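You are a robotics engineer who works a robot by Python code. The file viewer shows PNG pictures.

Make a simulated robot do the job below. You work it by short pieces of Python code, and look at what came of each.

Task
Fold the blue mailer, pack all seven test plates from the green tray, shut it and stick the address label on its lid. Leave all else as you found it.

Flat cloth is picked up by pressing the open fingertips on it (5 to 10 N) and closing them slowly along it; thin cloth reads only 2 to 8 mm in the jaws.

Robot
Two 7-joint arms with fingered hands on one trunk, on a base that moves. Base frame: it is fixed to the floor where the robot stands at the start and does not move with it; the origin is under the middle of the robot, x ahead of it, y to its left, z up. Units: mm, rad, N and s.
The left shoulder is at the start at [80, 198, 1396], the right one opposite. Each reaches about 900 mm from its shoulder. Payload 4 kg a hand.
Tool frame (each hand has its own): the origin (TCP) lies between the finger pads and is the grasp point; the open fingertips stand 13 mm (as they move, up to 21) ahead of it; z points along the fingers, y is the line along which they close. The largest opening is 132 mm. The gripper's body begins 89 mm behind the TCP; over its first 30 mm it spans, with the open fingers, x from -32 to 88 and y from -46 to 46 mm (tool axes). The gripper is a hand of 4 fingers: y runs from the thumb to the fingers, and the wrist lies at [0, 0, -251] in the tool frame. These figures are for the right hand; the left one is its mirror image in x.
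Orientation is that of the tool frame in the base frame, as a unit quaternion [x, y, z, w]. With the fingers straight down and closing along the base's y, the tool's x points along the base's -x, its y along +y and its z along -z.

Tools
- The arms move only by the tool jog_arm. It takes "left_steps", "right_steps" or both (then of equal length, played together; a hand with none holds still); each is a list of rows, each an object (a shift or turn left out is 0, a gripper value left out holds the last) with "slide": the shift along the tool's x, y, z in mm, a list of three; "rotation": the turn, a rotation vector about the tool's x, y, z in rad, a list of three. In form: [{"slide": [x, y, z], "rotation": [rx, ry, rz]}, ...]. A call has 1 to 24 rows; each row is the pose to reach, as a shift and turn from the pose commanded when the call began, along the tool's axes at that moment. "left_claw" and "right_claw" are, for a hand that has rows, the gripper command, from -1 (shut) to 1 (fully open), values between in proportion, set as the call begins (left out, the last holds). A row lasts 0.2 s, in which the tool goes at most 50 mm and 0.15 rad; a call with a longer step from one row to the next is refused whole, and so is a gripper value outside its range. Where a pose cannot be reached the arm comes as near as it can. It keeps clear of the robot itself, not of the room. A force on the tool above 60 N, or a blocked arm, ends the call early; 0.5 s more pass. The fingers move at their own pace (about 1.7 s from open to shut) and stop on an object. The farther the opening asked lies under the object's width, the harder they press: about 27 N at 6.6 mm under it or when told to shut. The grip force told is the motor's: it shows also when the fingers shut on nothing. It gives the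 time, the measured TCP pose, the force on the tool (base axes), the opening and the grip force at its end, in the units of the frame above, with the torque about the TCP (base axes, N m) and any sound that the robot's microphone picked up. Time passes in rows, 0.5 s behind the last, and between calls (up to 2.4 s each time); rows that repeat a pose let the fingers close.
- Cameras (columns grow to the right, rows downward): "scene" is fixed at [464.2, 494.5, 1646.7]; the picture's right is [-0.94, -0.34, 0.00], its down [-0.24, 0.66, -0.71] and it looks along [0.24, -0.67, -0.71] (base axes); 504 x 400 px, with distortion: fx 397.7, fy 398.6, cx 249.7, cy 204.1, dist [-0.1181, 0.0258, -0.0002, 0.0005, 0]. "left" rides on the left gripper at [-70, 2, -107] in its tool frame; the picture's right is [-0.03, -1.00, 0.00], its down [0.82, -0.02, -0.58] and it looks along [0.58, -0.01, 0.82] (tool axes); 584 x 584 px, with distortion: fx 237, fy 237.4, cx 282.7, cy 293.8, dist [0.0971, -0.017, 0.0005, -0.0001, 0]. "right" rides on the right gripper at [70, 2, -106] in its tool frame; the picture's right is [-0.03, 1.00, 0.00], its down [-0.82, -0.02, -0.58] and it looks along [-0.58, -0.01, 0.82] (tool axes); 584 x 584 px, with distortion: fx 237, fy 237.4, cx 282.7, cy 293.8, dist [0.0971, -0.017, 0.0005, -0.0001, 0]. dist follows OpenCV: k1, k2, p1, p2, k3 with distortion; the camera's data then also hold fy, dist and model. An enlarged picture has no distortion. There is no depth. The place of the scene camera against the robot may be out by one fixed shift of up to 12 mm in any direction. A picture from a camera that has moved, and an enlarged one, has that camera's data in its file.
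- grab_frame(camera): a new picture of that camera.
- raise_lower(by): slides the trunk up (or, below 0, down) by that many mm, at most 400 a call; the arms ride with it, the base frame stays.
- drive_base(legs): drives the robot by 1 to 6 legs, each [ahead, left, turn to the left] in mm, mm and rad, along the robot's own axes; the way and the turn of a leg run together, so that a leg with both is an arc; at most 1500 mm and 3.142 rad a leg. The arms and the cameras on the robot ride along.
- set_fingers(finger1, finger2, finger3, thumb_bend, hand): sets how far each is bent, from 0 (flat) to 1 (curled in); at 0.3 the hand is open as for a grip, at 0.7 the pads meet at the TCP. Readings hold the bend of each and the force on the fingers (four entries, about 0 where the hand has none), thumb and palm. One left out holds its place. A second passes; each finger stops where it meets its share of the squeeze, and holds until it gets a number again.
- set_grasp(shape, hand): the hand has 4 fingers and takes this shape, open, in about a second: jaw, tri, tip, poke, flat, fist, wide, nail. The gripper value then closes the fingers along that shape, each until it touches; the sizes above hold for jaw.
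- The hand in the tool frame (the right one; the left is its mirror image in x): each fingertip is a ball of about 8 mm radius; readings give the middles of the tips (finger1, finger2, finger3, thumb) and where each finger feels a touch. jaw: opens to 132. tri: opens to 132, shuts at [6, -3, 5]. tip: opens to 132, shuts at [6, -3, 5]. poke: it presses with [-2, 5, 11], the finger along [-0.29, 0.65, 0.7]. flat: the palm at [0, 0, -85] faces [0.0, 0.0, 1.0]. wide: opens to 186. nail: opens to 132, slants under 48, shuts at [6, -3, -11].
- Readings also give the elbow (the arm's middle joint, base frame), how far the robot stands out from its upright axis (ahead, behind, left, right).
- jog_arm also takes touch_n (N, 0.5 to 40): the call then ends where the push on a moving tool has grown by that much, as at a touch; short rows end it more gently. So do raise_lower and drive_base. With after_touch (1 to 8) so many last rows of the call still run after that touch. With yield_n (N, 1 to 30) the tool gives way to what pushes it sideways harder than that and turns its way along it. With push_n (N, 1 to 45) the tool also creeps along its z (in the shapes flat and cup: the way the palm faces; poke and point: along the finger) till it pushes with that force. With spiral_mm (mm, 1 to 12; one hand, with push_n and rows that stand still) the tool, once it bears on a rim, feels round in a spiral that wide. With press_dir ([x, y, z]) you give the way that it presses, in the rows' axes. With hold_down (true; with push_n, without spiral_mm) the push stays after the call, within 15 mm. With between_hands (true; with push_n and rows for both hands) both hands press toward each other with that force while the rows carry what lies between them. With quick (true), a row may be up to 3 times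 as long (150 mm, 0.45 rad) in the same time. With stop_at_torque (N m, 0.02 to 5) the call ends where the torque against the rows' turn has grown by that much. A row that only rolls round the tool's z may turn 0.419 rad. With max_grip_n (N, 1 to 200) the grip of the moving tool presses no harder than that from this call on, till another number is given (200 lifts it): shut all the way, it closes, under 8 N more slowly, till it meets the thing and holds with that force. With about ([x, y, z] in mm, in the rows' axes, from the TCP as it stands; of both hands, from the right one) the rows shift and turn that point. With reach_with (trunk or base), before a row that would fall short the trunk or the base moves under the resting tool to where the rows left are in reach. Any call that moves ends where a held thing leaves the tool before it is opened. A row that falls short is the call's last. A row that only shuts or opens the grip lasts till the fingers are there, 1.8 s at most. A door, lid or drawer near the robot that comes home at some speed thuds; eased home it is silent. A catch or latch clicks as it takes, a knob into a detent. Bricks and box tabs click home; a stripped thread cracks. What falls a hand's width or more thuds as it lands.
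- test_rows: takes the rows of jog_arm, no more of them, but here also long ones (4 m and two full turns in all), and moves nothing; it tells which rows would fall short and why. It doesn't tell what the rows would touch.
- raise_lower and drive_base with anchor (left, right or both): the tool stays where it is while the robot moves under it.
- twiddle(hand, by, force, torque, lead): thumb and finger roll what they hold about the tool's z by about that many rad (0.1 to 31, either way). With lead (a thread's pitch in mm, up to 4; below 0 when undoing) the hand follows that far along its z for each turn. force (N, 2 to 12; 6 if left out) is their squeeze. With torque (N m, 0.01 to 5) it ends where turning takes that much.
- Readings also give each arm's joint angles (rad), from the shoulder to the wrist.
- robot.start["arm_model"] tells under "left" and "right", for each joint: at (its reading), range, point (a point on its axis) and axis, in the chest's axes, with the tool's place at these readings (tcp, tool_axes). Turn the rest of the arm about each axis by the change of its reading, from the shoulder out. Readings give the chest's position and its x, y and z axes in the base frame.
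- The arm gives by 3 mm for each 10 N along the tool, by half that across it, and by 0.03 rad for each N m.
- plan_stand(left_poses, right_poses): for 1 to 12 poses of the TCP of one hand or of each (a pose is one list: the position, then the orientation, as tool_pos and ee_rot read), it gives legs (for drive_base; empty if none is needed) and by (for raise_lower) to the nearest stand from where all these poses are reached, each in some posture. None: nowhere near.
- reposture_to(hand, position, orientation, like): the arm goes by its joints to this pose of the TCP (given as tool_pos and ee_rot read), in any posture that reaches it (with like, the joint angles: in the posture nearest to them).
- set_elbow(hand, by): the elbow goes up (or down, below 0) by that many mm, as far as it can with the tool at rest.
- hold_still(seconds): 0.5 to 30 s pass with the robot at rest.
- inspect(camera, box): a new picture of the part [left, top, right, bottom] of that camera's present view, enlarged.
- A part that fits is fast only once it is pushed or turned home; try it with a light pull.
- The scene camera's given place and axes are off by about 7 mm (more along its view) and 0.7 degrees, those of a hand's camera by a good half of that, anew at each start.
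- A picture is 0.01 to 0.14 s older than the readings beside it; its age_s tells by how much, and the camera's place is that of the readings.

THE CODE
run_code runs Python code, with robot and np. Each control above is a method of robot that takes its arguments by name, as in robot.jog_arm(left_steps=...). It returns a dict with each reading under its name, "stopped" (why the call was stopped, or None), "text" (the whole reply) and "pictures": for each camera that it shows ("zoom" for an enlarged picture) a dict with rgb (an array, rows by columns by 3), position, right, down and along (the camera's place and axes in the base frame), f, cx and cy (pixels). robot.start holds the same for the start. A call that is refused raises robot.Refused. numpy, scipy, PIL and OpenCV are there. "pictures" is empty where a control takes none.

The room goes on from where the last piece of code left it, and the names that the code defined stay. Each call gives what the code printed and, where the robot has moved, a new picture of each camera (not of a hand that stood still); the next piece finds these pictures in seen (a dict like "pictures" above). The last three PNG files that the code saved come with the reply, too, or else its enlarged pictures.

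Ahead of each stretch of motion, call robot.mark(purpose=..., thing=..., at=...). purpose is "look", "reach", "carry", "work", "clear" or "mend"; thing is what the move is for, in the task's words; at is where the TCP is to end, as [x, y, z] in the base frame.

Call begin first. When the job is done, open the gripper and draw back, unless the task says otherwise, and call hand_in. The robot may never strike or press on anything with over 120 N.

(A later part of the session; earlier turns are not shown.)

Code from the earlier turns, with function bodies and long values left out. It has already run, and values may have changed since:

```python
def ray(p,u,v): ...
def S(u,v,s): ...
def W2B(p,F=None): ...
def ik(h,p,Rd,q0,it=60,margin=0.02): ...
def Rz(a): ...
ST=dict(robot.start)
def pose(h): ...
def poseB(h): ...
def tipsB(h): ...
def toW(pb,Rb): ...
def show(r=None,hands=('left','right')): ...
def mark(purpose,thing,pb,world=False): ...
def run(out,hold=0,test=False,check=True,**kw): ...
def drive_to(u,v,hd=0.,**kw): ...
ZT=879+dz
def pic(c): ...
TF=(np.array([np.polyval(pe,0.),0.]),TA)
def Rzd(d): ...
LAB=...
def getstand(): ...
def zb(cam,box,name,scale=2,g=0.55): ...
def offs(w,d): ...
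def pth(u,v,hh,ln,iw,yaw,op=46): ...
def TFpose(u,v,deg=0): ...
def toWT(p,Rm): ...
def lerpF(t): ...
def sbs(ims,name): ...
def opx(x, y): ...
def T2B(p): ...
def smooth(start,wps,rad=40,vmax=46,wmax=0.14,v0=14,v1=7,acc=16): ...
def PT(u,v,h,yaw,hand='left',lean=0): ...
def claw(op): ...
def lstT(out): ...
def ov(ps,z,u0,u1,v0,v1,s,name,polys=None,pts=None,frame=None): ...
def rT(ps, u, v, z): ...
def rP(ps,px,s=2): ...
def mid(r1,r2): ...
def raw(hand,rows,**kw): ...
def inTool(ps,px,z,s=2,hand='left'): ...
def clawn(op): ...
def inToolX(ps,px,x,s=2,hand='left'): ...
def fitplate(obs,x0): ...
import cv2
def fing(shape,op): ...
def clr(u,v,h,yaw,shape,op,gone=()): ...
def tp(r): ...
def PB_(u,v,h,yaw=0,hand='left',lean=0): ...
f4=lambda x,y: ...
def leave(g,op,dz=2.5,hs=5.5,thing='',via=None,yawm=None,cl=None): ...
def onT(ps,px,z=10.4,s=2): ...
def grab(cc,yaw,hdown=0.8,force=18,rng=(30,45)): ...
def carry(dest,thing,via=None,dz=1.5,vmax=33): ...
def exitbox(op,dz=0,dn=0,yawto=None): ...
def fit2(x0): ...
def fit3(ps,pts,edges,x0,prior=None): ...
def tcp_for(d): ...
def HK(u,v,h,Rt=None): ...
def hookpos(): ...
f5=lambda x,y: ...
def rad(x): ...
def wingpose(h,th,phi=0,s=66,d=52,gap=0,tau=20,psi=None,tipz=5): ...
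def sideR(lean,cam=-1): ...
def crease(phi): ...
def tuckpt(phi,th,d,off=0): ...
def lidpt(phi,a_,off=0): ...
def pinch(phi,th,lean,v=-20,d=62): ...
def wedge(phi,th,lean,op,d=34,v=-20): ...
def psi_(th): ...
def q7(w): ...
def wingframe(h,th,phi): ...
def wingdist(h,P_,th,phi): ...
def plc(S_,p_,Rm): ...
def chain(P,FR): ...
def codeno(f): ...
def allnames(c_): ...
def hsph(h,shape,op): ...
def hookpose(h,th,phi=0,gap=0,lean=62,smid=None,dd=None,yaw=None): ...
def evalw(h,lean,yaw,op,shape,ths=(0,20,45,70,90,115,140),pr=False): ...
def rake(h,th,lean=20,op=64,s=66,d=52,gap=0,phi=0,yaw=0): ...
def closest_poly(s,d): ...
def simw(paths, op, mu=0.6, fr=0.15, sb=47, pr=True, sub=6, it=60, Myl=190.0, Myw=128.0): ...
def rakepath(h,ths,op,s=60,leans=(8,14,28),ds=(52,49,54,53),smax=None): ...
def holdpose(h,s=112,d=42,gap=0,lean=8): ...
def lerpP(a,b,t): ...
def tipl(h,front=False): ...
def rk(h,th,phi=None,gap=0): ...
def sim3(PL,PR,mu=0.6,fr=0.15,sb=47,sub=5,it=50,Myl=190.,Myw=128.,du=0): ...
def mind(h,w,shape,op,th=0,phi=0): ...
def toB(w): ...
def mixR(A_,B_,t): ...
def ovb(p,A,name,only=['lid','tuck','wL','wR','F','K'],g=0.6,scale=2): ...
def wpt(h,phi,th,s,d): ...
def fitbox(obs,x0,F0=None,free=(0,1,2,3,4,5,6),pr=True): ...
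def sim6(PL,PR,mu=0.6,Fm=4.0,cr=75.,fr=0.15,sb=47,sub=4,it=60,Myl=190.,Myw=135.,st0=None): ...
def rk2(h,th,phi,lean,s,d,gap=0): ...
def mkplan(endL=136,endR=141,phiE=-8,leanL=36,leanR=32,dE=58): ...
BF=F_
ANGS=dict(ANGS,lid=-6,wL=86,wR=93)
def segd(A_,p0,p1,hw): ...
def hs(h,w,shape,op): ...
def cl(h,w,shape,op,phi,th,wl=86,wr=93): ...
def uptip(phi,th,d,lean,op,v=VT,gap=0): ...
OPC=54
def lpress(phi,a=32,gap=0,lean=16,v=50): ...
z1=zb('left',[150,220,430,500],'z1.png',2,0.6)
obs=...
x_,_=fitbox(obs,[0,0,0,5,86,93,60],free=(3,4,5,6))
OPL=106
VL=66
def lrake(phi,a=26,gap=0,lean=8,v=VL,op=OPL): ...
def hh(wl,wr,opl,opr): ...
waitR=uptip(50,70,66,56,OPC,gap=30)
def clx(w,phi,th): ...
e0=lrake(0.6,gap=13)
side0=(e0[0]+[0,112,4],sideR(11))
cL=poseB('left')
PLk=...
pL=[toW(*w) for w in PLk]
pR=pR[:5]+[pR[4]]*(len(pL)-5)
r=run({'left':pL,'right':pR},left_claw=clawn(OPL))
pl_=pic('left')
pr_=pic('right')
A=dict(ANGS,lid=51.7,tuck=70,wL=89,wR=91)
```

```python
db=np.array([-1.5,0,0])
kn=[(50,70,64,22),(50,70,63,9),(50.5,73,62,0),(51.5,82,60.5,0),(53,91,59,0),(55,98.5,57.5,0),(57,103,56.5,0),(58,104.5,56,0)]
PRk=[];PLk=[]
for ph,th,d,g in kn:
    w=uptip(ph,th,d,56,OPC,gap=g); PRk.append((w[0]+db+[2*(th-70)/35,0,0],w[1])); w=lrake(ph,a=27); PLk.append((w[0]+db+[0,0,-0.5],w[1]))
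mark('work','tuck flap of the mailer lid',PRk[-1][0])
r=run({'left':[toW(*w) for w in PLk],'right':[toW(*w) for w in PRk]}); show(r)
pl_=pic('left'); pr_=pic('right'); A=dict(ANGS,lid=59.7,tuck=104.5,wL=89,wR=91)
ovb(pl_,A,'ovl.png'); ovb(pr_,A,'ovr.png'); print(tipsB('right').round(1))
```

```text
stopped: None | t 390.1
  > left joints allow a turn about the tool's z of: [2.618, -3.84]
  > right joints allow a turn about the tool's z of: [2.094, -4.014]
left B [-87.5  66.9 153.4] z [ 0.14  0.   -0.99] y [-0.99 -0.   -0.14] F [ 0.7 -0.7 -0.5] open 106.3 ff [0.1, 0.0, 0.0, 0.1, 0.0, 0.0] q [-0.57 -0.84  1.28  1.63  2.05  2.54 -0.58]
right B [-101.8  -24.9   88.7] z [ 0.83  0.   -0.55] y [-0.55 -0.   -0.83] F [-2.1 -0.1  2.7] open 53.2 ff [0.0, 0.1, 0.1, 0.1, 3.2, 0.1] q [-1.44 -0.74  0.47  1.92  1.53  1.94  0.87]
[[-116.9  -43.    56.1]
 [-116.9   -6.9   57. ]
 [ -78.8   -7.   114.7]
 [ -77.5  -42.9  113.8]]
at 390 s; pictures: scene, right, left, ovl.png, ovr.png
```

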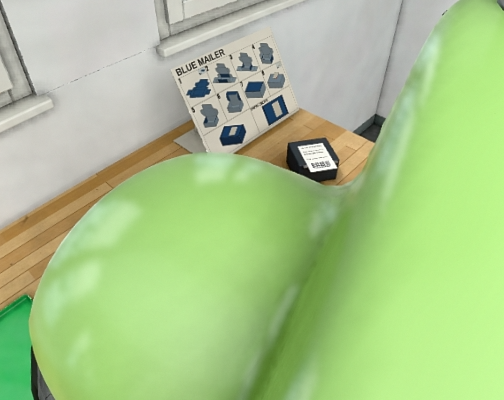

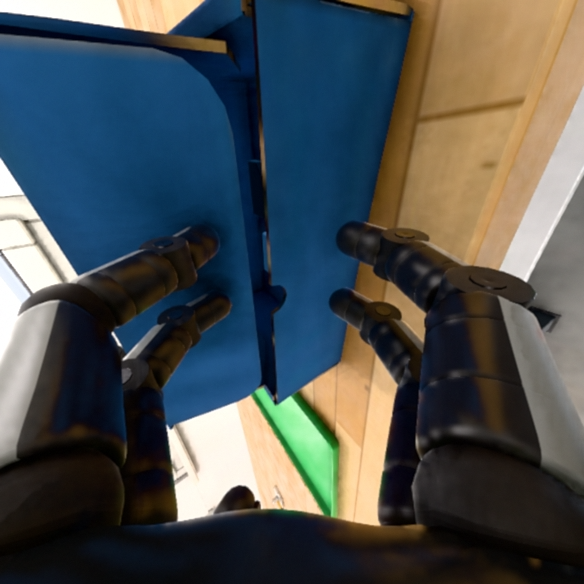

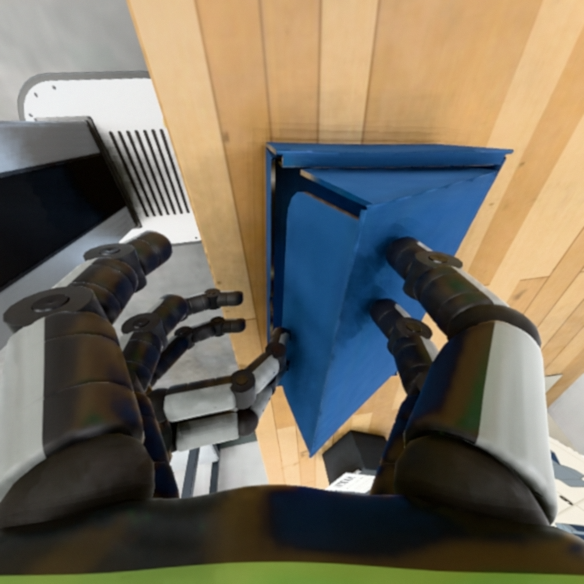

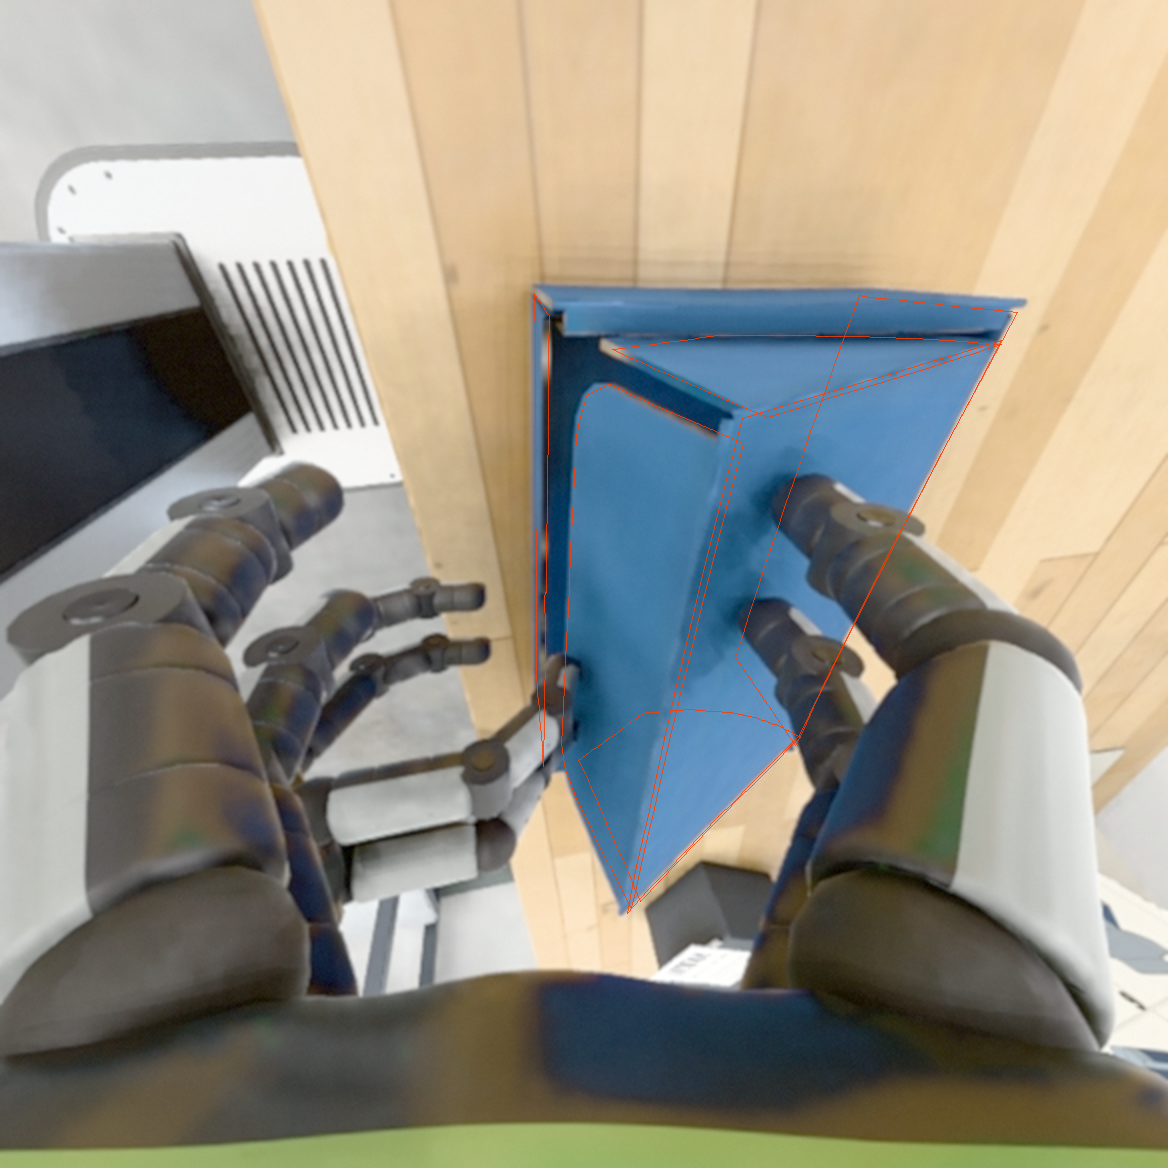

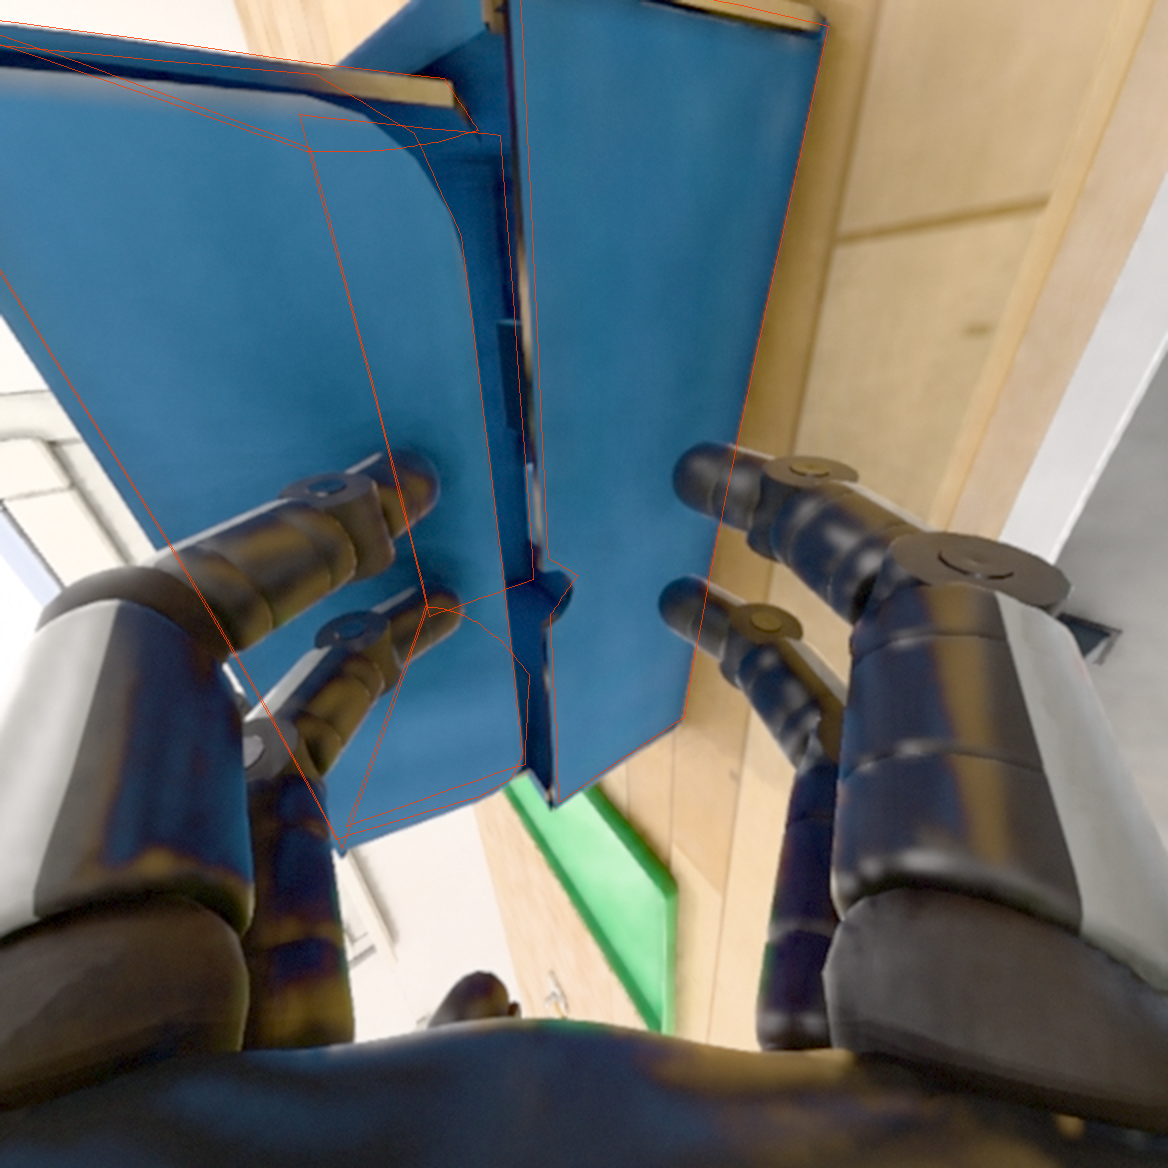

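```python
dR=np.array([-2,0,0.5])
kn=[(59.5,105,55.3),(62,104.7,54),(64.5,103.7,52),(67,102.3,49.5),(69.5,100,46)]
PRk=[(uptip(ph,th,d,56,OPC)[0]+dR,sideR(56)) for ph,th,d in kn]
b0=PRk[-1][0]; PRk+=[(b0+d_,sideR(l_)) for d_,l_ in (([-7,-1,1],56),([-18,-10,8],55),([-28,-28,20],53),([-33,-50,34],50),([-35,-68,45],48),([-35,-76,50],47))]
phs=[59.5,62,64.5,67,69.5,73,77.5,82,86,88.7,90]
PLk=[(lrake(ph,a=np.interp(ph,[58,90],[27,31]))[0]+db+[0,0,-1],sideR(8)) for ph in phs]
print([hh(a_,b_,OPL,OPC) for a_,b_ in zip(PLk,PRk)],[cl('right',w,'jaw',OPC,ph,100)[3] for w,ph in zip(PRk,phs)])
mark('work','lid of the mailer',PLk[-1][0])
r=run({'left':[toW(*w) for w in PLk],'right':[toW(*w) for w in PRk]}); show(r)
pl_=pic('left'); pr_=pic('right'); A=dict(ANGS,lid=91.7,tuck=88.5,wL=89,wR=91)
ovb(pl_,A,'ovl.png',only=['lid','F']); ovb(pr_,A,'ovr.png',only=['lid','F']); print(tipsB('left').round(1))
```

```text
[27, 26, 25, 24, 23, 26, 37, 54, 64, 77, 84] [19, 14, 9, 5, 2, 6, 18, 32, 44, 53, 56]
stopped: None | t 393.5
  > left joints allow a turn about the tool's z of: [2.793, -3.665]
  > right joints allow a turn about the tool's z of: [2.269, -3.84]
left B [-103.6   66.4   87.5] z [ 0.14 -0.   -0.99] y [-0.99  0.   -0.14] F [ 0.1 -0.4  0.5] open 105.6 ff [0.0, 0.0, 0.1, 0.0, 0.1, 0.0] q [-0.6  -0.8   1.02  1.72  2.24  2.3  -0.37]
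right B [-139.8 -100.6  116.4] z [ 0.73  0.   -0.69] y [-0.69  0.   -0.73] F [ 1.3 -0.1 -0.4] open 54.0 ff [0.0, 0.0, 0.0, 0.0, 0.0, 0.1] q [-1.53 -1.02  0.48  2.26  1.59  2.12  0.78]
[[-163.3   84.1   73.6]
 [-163.    48.5   73.2]
 [ -42.9   48.7   91.5]
 [ -42.4   84.4   91.3]]
at 394 s; pictures: scene, right, left, ovl.png, ovr.png
```

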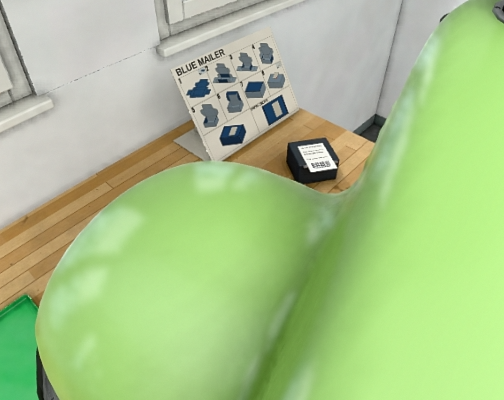

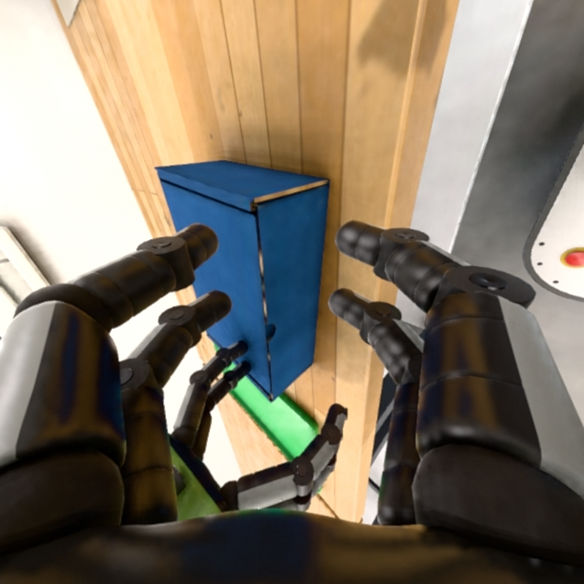

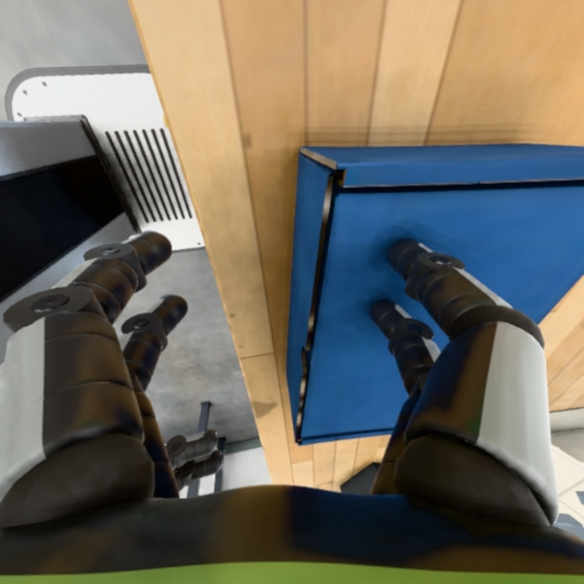

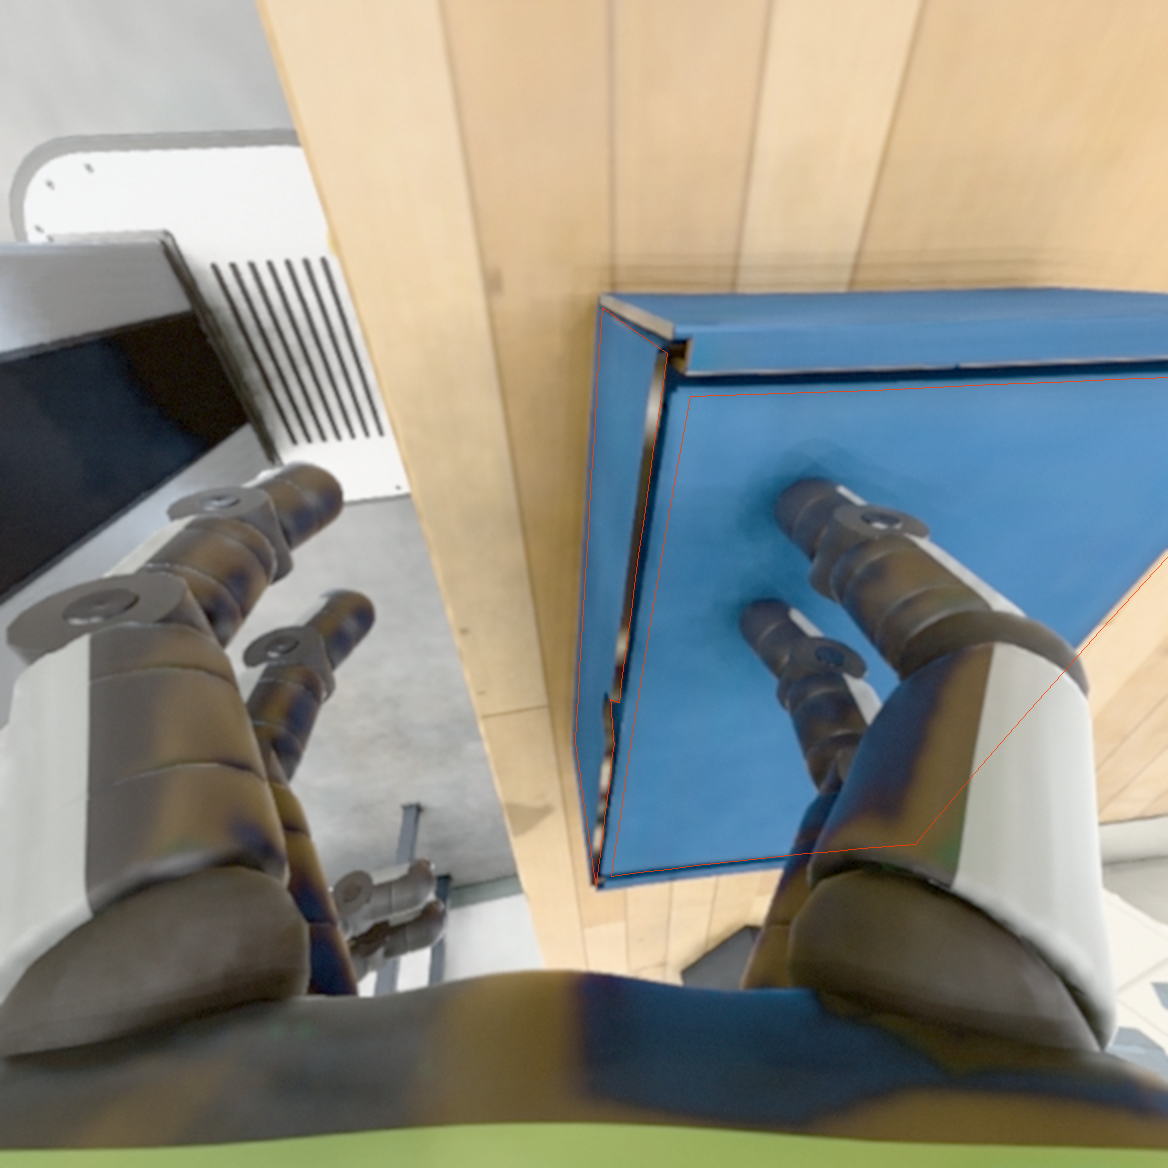

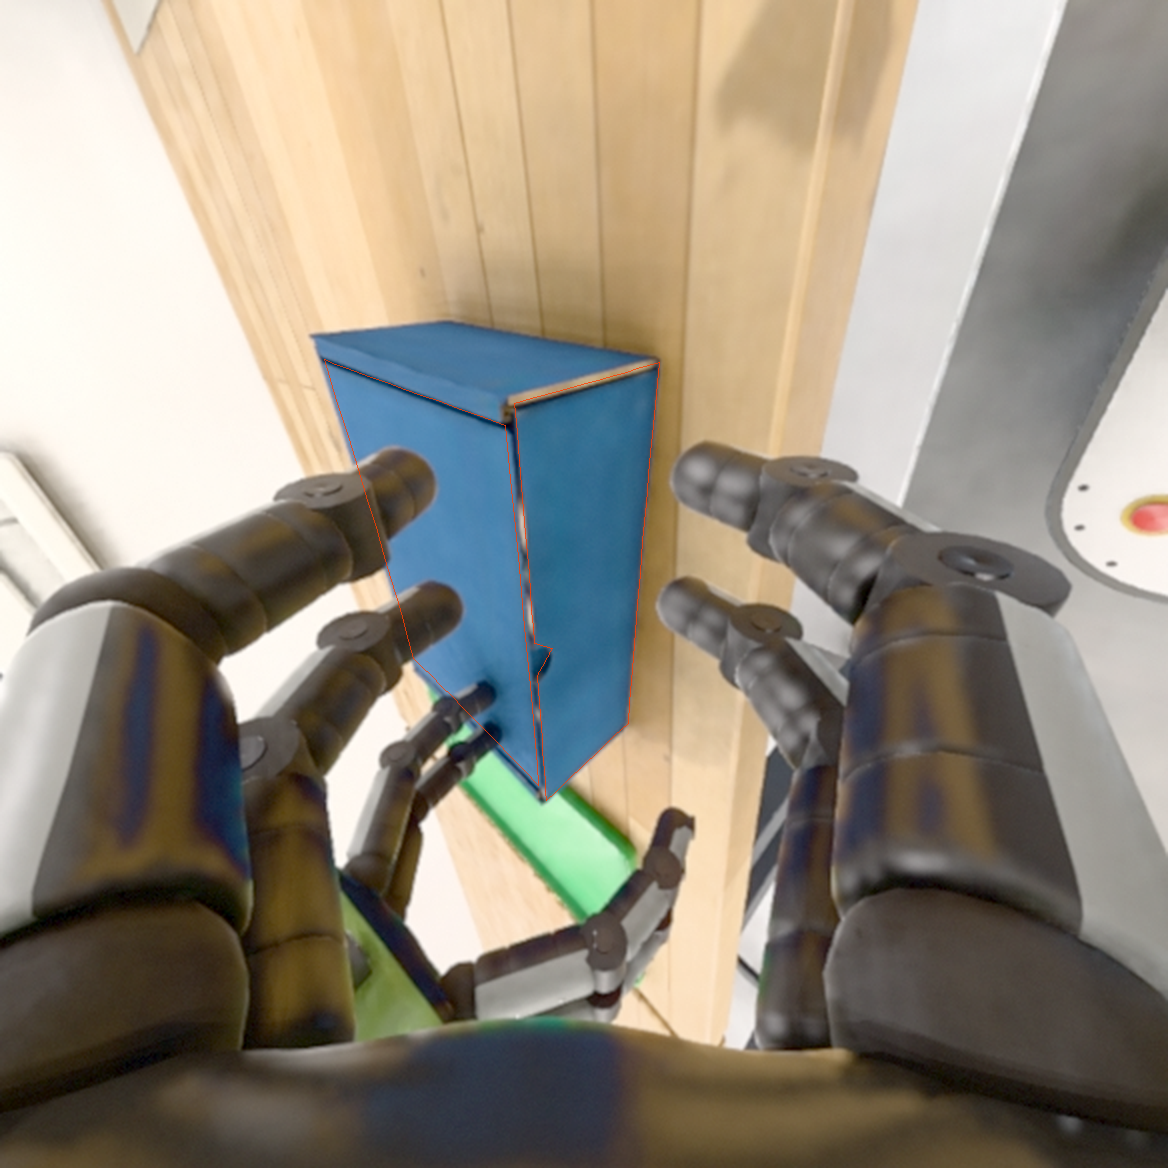

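```python
zc=zb('scene',[200,80,300,160],'card.png',2,0.9); zl=zb('scene',[275,125,355,189],'lab.png',2,0.9)
z2=zb('right',[130,140,350,360],'z2.png',2,0.6)
print(zc['rgb'].shape); print(LAB)
```

```text
(396, 504, 3)
[[ 646.62309294 -416.58503676  955.20484257]
 [ 520.91477412 -363.40587537  954.84108101]
 [ 584.39452235 -321.44598173  955.08816518]
 [ 521.85006036 -402.11636596  881.80340246]
 [ 619.21090046 -338.6684926   881.2731057 ]]
at 394 s; pictures: card.png, lab.png, z2.png
```

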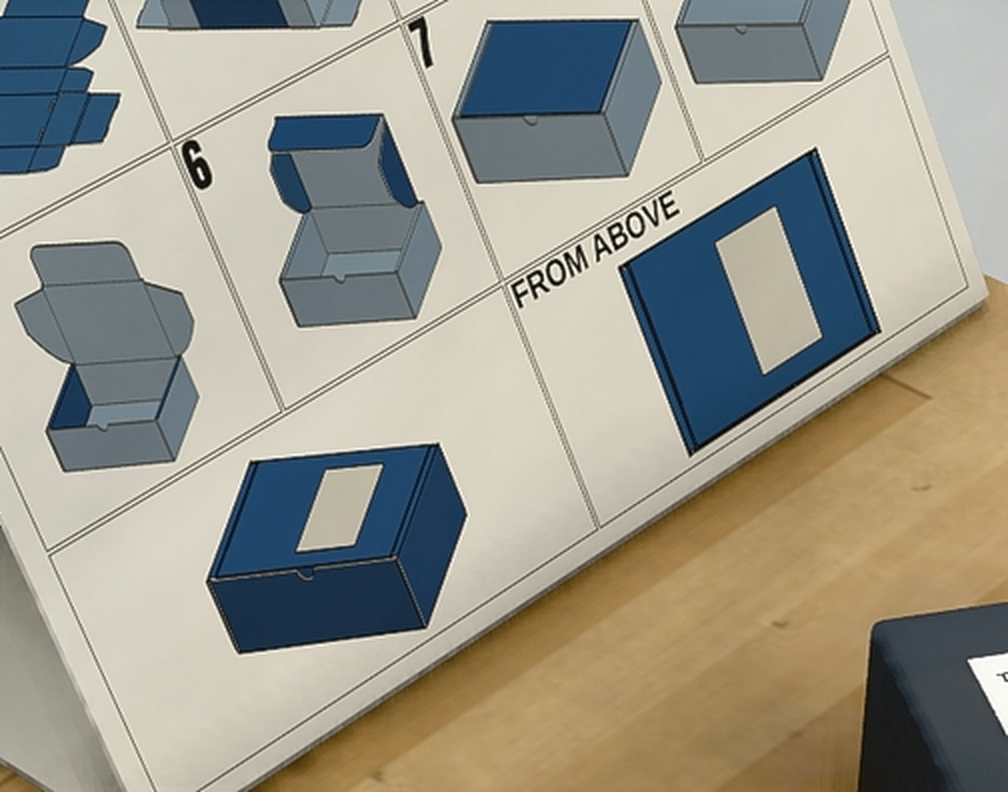

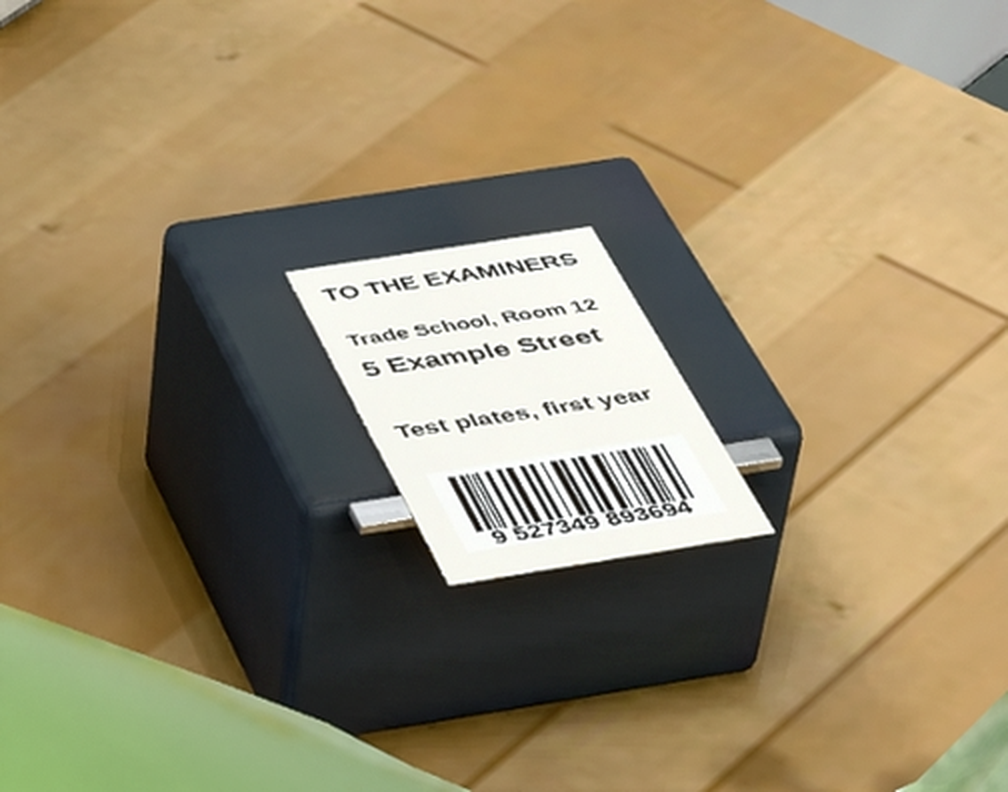

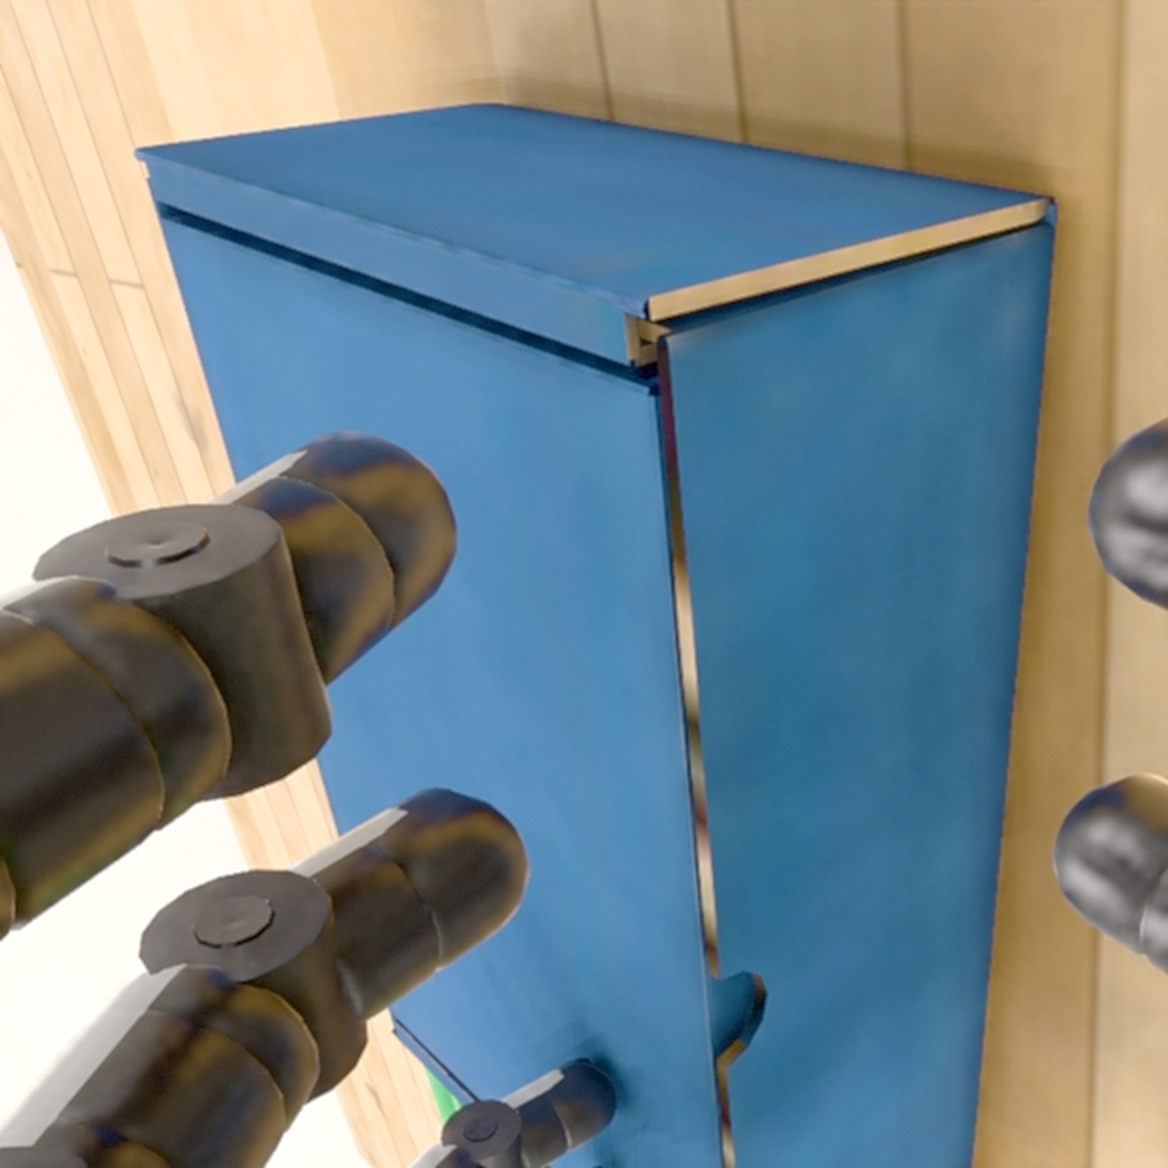

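```python
def hom(src,dst,pts):
    H_=cv2.getPerspectiveTransform(np.float32(src),np.float32(dst)); return cv2.perspectiveTransform(np.float32(pts)[None],H_)[0]
box4=[(80,119.4),(80,-119.4),(-80,-119.4),(-80,119.4)]
a_=hom([(619,267),(817,148),(881,332),(691,456)],box4,[(715,241),(777,207),(821,338),(763,376)]); print(a_.round(1),a_.mean(0))
a_=hom([(249,462),(439,444),(399,558),(207,581)],box4,[(328,470),(383,464),(352,545),(296,552)]); print(a_.round(1),a_.mean(0))
def onZ(p,px,s,z):
    c,d=ray(p,*S(*px,s)); return c+d*(z-c[2])/d[2]
LC=np.array([onZ(zl,px,2,955.0) for px in [(285,272),(593,226),(776,532),(448,586)]]); print(LC.round(1)); print(np.linalg.norm(LC-np.roll(LC,1,0),axis=1).round(1))
print(W2B(LC).round(1))
bar=np.array([onZ(zl,px,2,954.5) for px in [(350,503),(771,437),(781,456),(359,523)]]); body=np.array([onZ(zl,px,2,954.5) for px in [(168,226),(628,156),(803,430),(310,510)]])
ey=(LC[0]+LC[1]-LC[2]-LC[3]); ey/=np.linalg.norm(ey); ex=np.cross(ey,[0,0,1]); o_=(LC[2]+LC[3])/2
for n_,X in (('label',LC),('bar',bar),('body',body)): print(n_,np.c_[(X-o_)@ex,(X-o_)@ey].round(1).tolist())
print('heading of label (world, box, stand)',np.degrees(np.arctan2(ey[1],ey[0])),np.degrees(np.arctan2(ey[1],ey[0])-BF[1]),np.degrees(np.arctan2(ey[1],ey[0])-ST['robot x, y, heading'][2]))
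print(getstand(), W2B(o_).round(1), W2B(o_,TF).round(1))
```

```text
[[ 58.2  17.7]
 [ 55.7 -56.8]
 [-56.3 -54. ]
 [-56.7  19.2]] [  0.24303818 -18.484068  ]
[[ 58.   15.5]
 [ 58.9 -53.7]
 [-53.1 -50.4]
 [-53.8  19.6]] [  2.5093164 -17.242554 ]
[[ 646.9 -416.8  955. ]
 [ 583.1 -459.   955. ]
 [ 520.8 -363.6  955. ]
 [ 584.4 -321.1  955. ]]
[114.3  76.4 114.   76.4]
[[ 170.6 -483.1   75.1]
 [ 135.  -550.7   75.1]
 [  34.5 -497.1   75.1]
 [  69.7 -429.3   75.1]]
label [[-38.2, 113.9], [38.2, 114.4], [38.2, 0.4], [-38.2, -0.4]]
bar [[-49.8, 31.6], [49.9, 32.0], [49.5, 25.2], [-50.1, 24.6]]
body [[-59.4, 137.6], [56.5, 139.3], [57.9, 32.7], [-59.2, 31.3]]
heading of label (world, box, stand) -56.86023964421042 -28.087107833408123 -34.05651939800365
(np.float64(-414.2535476995752), np.float64(-20.077763504844654), np.float64(0.10418588620881819)) [  52.1 -463.2   75.1] [ 146.9 -309.7   75.1]
at 394 s; pictures: none, as the robot has not moved
```

```python
LH=np.degrees(np.arctan2(ey[1],ey[0])-BF[1]); LO=W2B(o_); le_=np.array([np.cos(rad(LH)),np.sin(rad(LH)),0])
def pickL(lean,dep=12,dz=0): 
    Rm=Rzd(LH)@sideR(lean); return LO+le_*dep+[0,0,dz]-Rm@np.array([0,0,5.]),Rm
def placeL(lean,u=-42,h=112): 
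    Rm=sideR(lean); return np.array([u,-18,h])-Rm@np.array([0,0,5.]),Rm
for lean in (60,70,80):
    rows=[toW(np.array([-130,-260,125.]),Rzd(LH*.5)@sideR((47+lean)/2)),toW(*pickL(lean,-40)),toW(*pickL(lean)),toW(*pickL(lean,-20,50)),toW(*placeL(min(lean,68),-60,150)),toW(*placeL(min(lean,68))),toW(*placeL(min(lean,68),-110,120))]
    print(lean,run({'right':rows},test=True))
    r=robot.plan_stand(right_poses=[q7(w) for w in rows[1:]],left_poses=[q7(toW(np.array([45,-18,90.]),sideR(5))),q7(toW(np.array([-45,-18,90.]),sideR(5)))]); print('   ',r['text'][:300])
```

```text
TEST 7 rows: right hand would fall short: row 1, 2, 3, 4, 5 (row 1: joint 1, 2 at its end (1 is at the shoulder); short by 37.0 mm and 0.07 rad; another posture of the arm reaches the last pose; with reach_with the robot looks for a place from which the rows are in reach)
right fingertips at the last pose, as now bent (base frame): [[601.0, 119.0, 969.0], [618.0, 150.0, 969.0], [649.0, 134.0, 1030.0], [632.0, 102.0, 1030.0]]
60 False
    legs: []
by: 0.0
TEST 7 rows: right hand would fall short: row 1, 2, 3, 4, 5, 6, 7 (row 1: joint 1 at its end (1 is at the shoulder); short by 61.0 mm and 0.122 rad; another posture of the arm reaches the last pose; with reach_with the robot looks for a place from which the rows are in reach)
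right fingertips at the last pose, as now bent (base frame): [[605.0, 117.0, 967.0], [622.0, 148.0, 967.0], [645.0, 136.0, 1032.0], [628.0, 104.0, 1032.0]]
70 False
    legs: []
by: 0.0
TEST 7 rows: right hand would fall short: row 1, 2, 3, 4, 5, 6, 7 (row 1: joint 1 at its end (1 is at the shoulder); short by 79.0 mm and 0.175 rad; another posture of the arm reaches the last pose; with reach_with the robot looks for a place from which the rows are in reach)
right fingertips at the last pose, as now bent (base frame): [[605.0, 117.0, 967.0], [622.0, 148.0, 967.0], [645.0, 136.0, 1032.0], [628.0, 104.0, 1032.0]]
80 False
    legs: []
by: 0.0
at 394 s; pictures: scene
```

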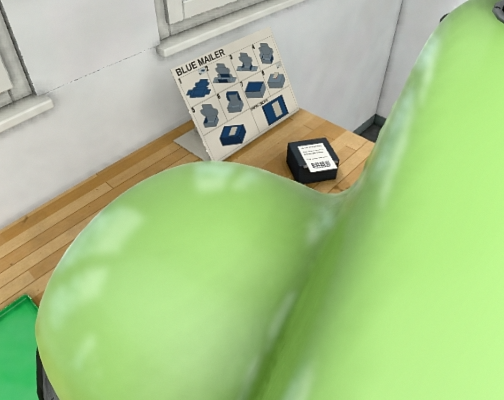

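```python
def chainIK(h,ws,stand,zc):
    q=np.array(ST[h+'_joint angles'],float); worst=0; mg=9; qs=[]
    for w in ws:
        p=Rz(-stand[2])@(np.array(w[0],float)-np.array([stand[0],stand[1],zc-ZT])); q,e,a=ik(h,p,Rz(-stand[2])@w[1],q,it=100,margin=0.12)
        worst=max(worst,e+250*a); qs.append(q.round(2))
    return round(worst),qs
def densB(ws,n=3): return [lerpP(a_,b_,t) for a_,b_ in zip(ws[:-1],ws[1:]) for t in np.arange(n)/n]+[ws[-1]]
print(ST['chest position'])
for stand in [(-560,-20,0.1),(-600,-20,0.1),(-640,-20,0.1),(-560,-110,0.1),(-600,-110,0.1),(-640,-110,0.1),(-600,-180,0.1),(-560,-110,-0.2),(-600,-60,-0.2)]:
    o=[]
    for lean in (70,80):
        ws=[poseB('right'),pickL(lean,-45),pickL(lean),pickL(lean,-20,50),placeL(70,-60,150),placeL(68),placeL(68,-110,120)]
        o.append(chainIK('right',densB(ws),stand,1410)[0])
    ws=[poseB('left'),(np.array([45,-18,130.]),sideR(4)),(np.array([45,-18,92.]),sideR(4)),(np.array([-50,-18,92.]),sideR(4))]
    print(stand,o,chainIK('left',densB(ws),stand,1410)[0])
```

```text
[355.4, 271.0, 1412.4]
(-560, -20, 0.1) [1, 0] 0
(-600, -20, 0.1) [0, 0] 0
(-640, -20, 0.1) [0, 0] 25
(-560, -110, 0.1) [0, 0] 0
(-600, -110, 0.1) [0, 0] 0
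(-640, -110, 0.1) [0, 0] 90
(-600, -180, 0.1) [0, 0] 0
(-560, -110, -0.2) [0, 0] 0
(-600, -60, -0.2) [0, 0] 0
at 394 s; pictures: none, as the robot has not moved
```

```python
cL=poseB('left')
mark('clear','lid of the mailer',cL[0]+[0,0,62])
r=run({'left':[toW(cL[0]+[0,0,z],cL[1]) for z in (6,22,44,58,62)]}); show(r,('left',))
p_before=pic('right'); z2=zb('right',[130,140,350,360],'z2.png',2,0.6)
mark('reach','address label',pickL(72,-45)[0])
r=drive_to(-582,-100,getstand()[2])
```

```text
stopped: None | t 394.9
  > left joints allow a turn about the tool's z of: [2.618, -3.84]
left B [-104.5   64.7  147.3] z [ 0.13 -0.   -0.99] y [-0.99  0.   -0.13] F [ 0.4 -0.5 -0.8] open 105.6 ff [0.1, 0.0, 0.0, 0.0, 0.0, 0.0] q [-0.6  -0.9   1.27  1.69  2.07  2.53 -0.55]
stopped: None | t 397.1
left B [-276.4  -16.   149.1] z [ 0.14 -0.   -0.99] y [-0.99  0.   -0.14] F [-0.3 -0.4 -0.5] open 105.6 ff [0.1, 0.0, 0.0, 0.0, 0.0, 0.1] q [-0.6  -0.9   1.27  1.69  2.07  2.53 -0.55]
right B [-313.  -180.4  115. ] z [ 0.73  0.   -0.69] y [-0.69  0.   -0.73] F [ 0.2 -0.7 -0.2] open 54.0 ff [0.0, 0.0, 0.1, 0.1, 0.0, 0.0] q [-1.53 -1.02  0.48  2.26  1.6   2.12  0.78]
base B [-586.3  -98.7] 0.103
at 397 s; pictures: scene, right, left, z2.png
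```

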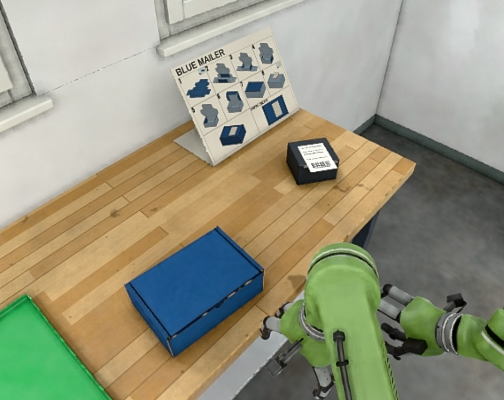

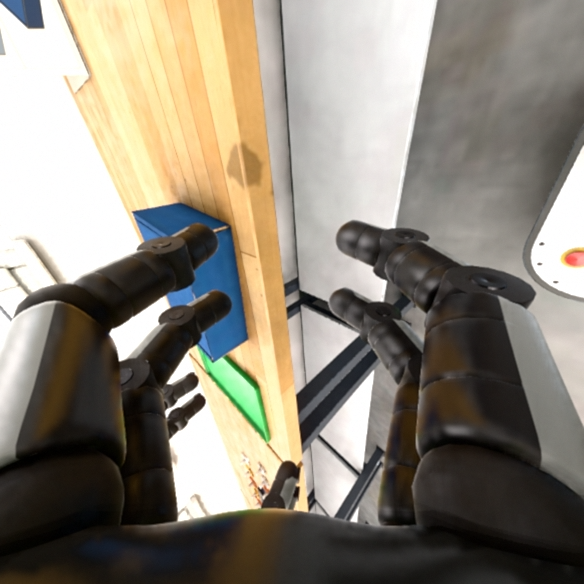

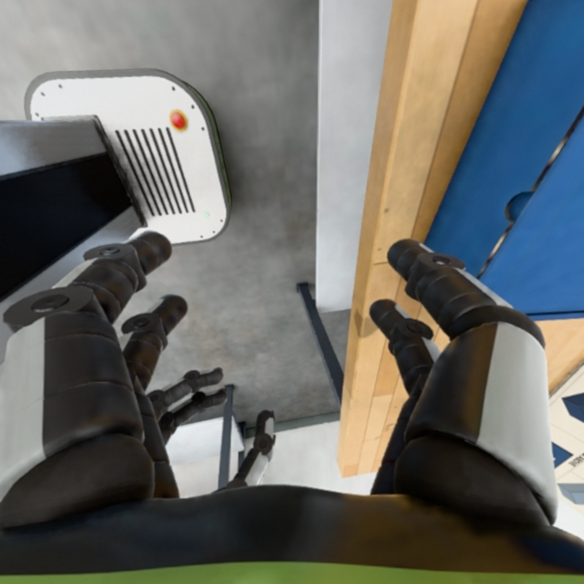

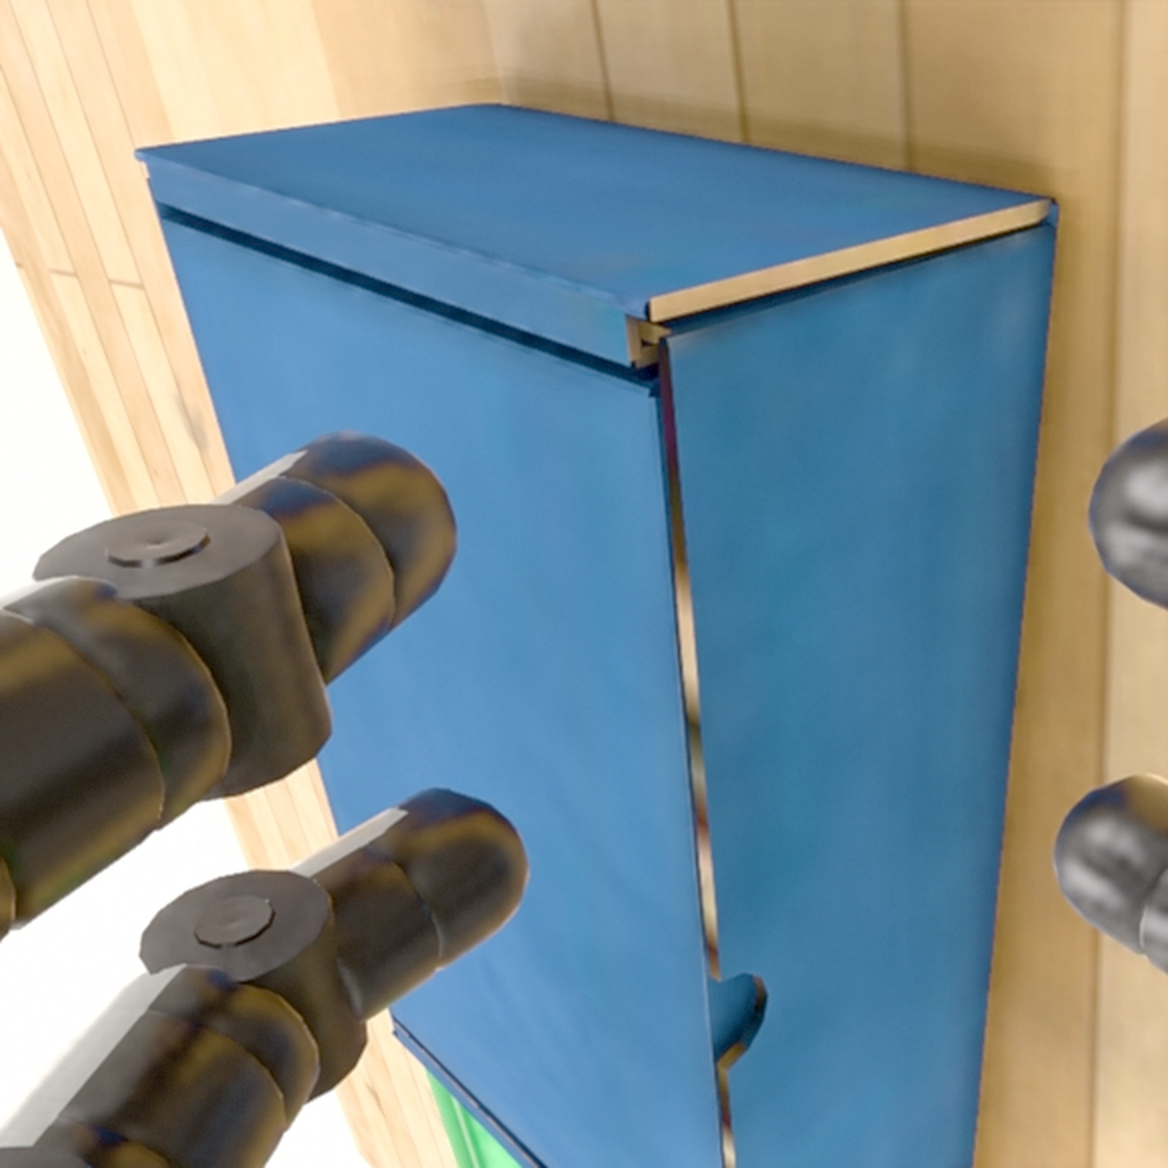

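```python
LEANP=80
pre=pickL(LEANP,-28); far=pickL(LEANP-6,-110,14)
pR=smooth(pose('right'),[toW(*far),toW(*pre)],rad=70,v0=12,v1=7)
print(len(pR),[round((hs('right',toB(w),'jaw',40)[:,2]-hs('right',toB(w),'jaw',40)[:,3]).min()) for w in pR])
mark('reach','address label',pre[0])
r=run({'right':pR},right_claw=claw(30)); show(r,('right',))
z2=zb('right',[120,120,420,420],'z2.png',2,0.8)
```

```text
13 [82, 79, 73, 68, 63, 58, 53, 48, 41, 35, 29, 25, 23]
stopped: None | t 400.8
  > right joints allow a turn about the tool's z of: [1.571, -5.411]
right B [  22.3 -446.5   76.3] z [ 0.87 -0.46 -0.18] y [-0.16  0.08 -0.98] F [ 0.5  1.  -0.6] open 29.3 ff [0.0, 0.0, 0.1, 0.0, 0.1, 0.1] q [ 0.25 -0.16  0.08  1.54  1.68  0.41  1.31]
at 401 s; pictures: scene, right, z2.png
```

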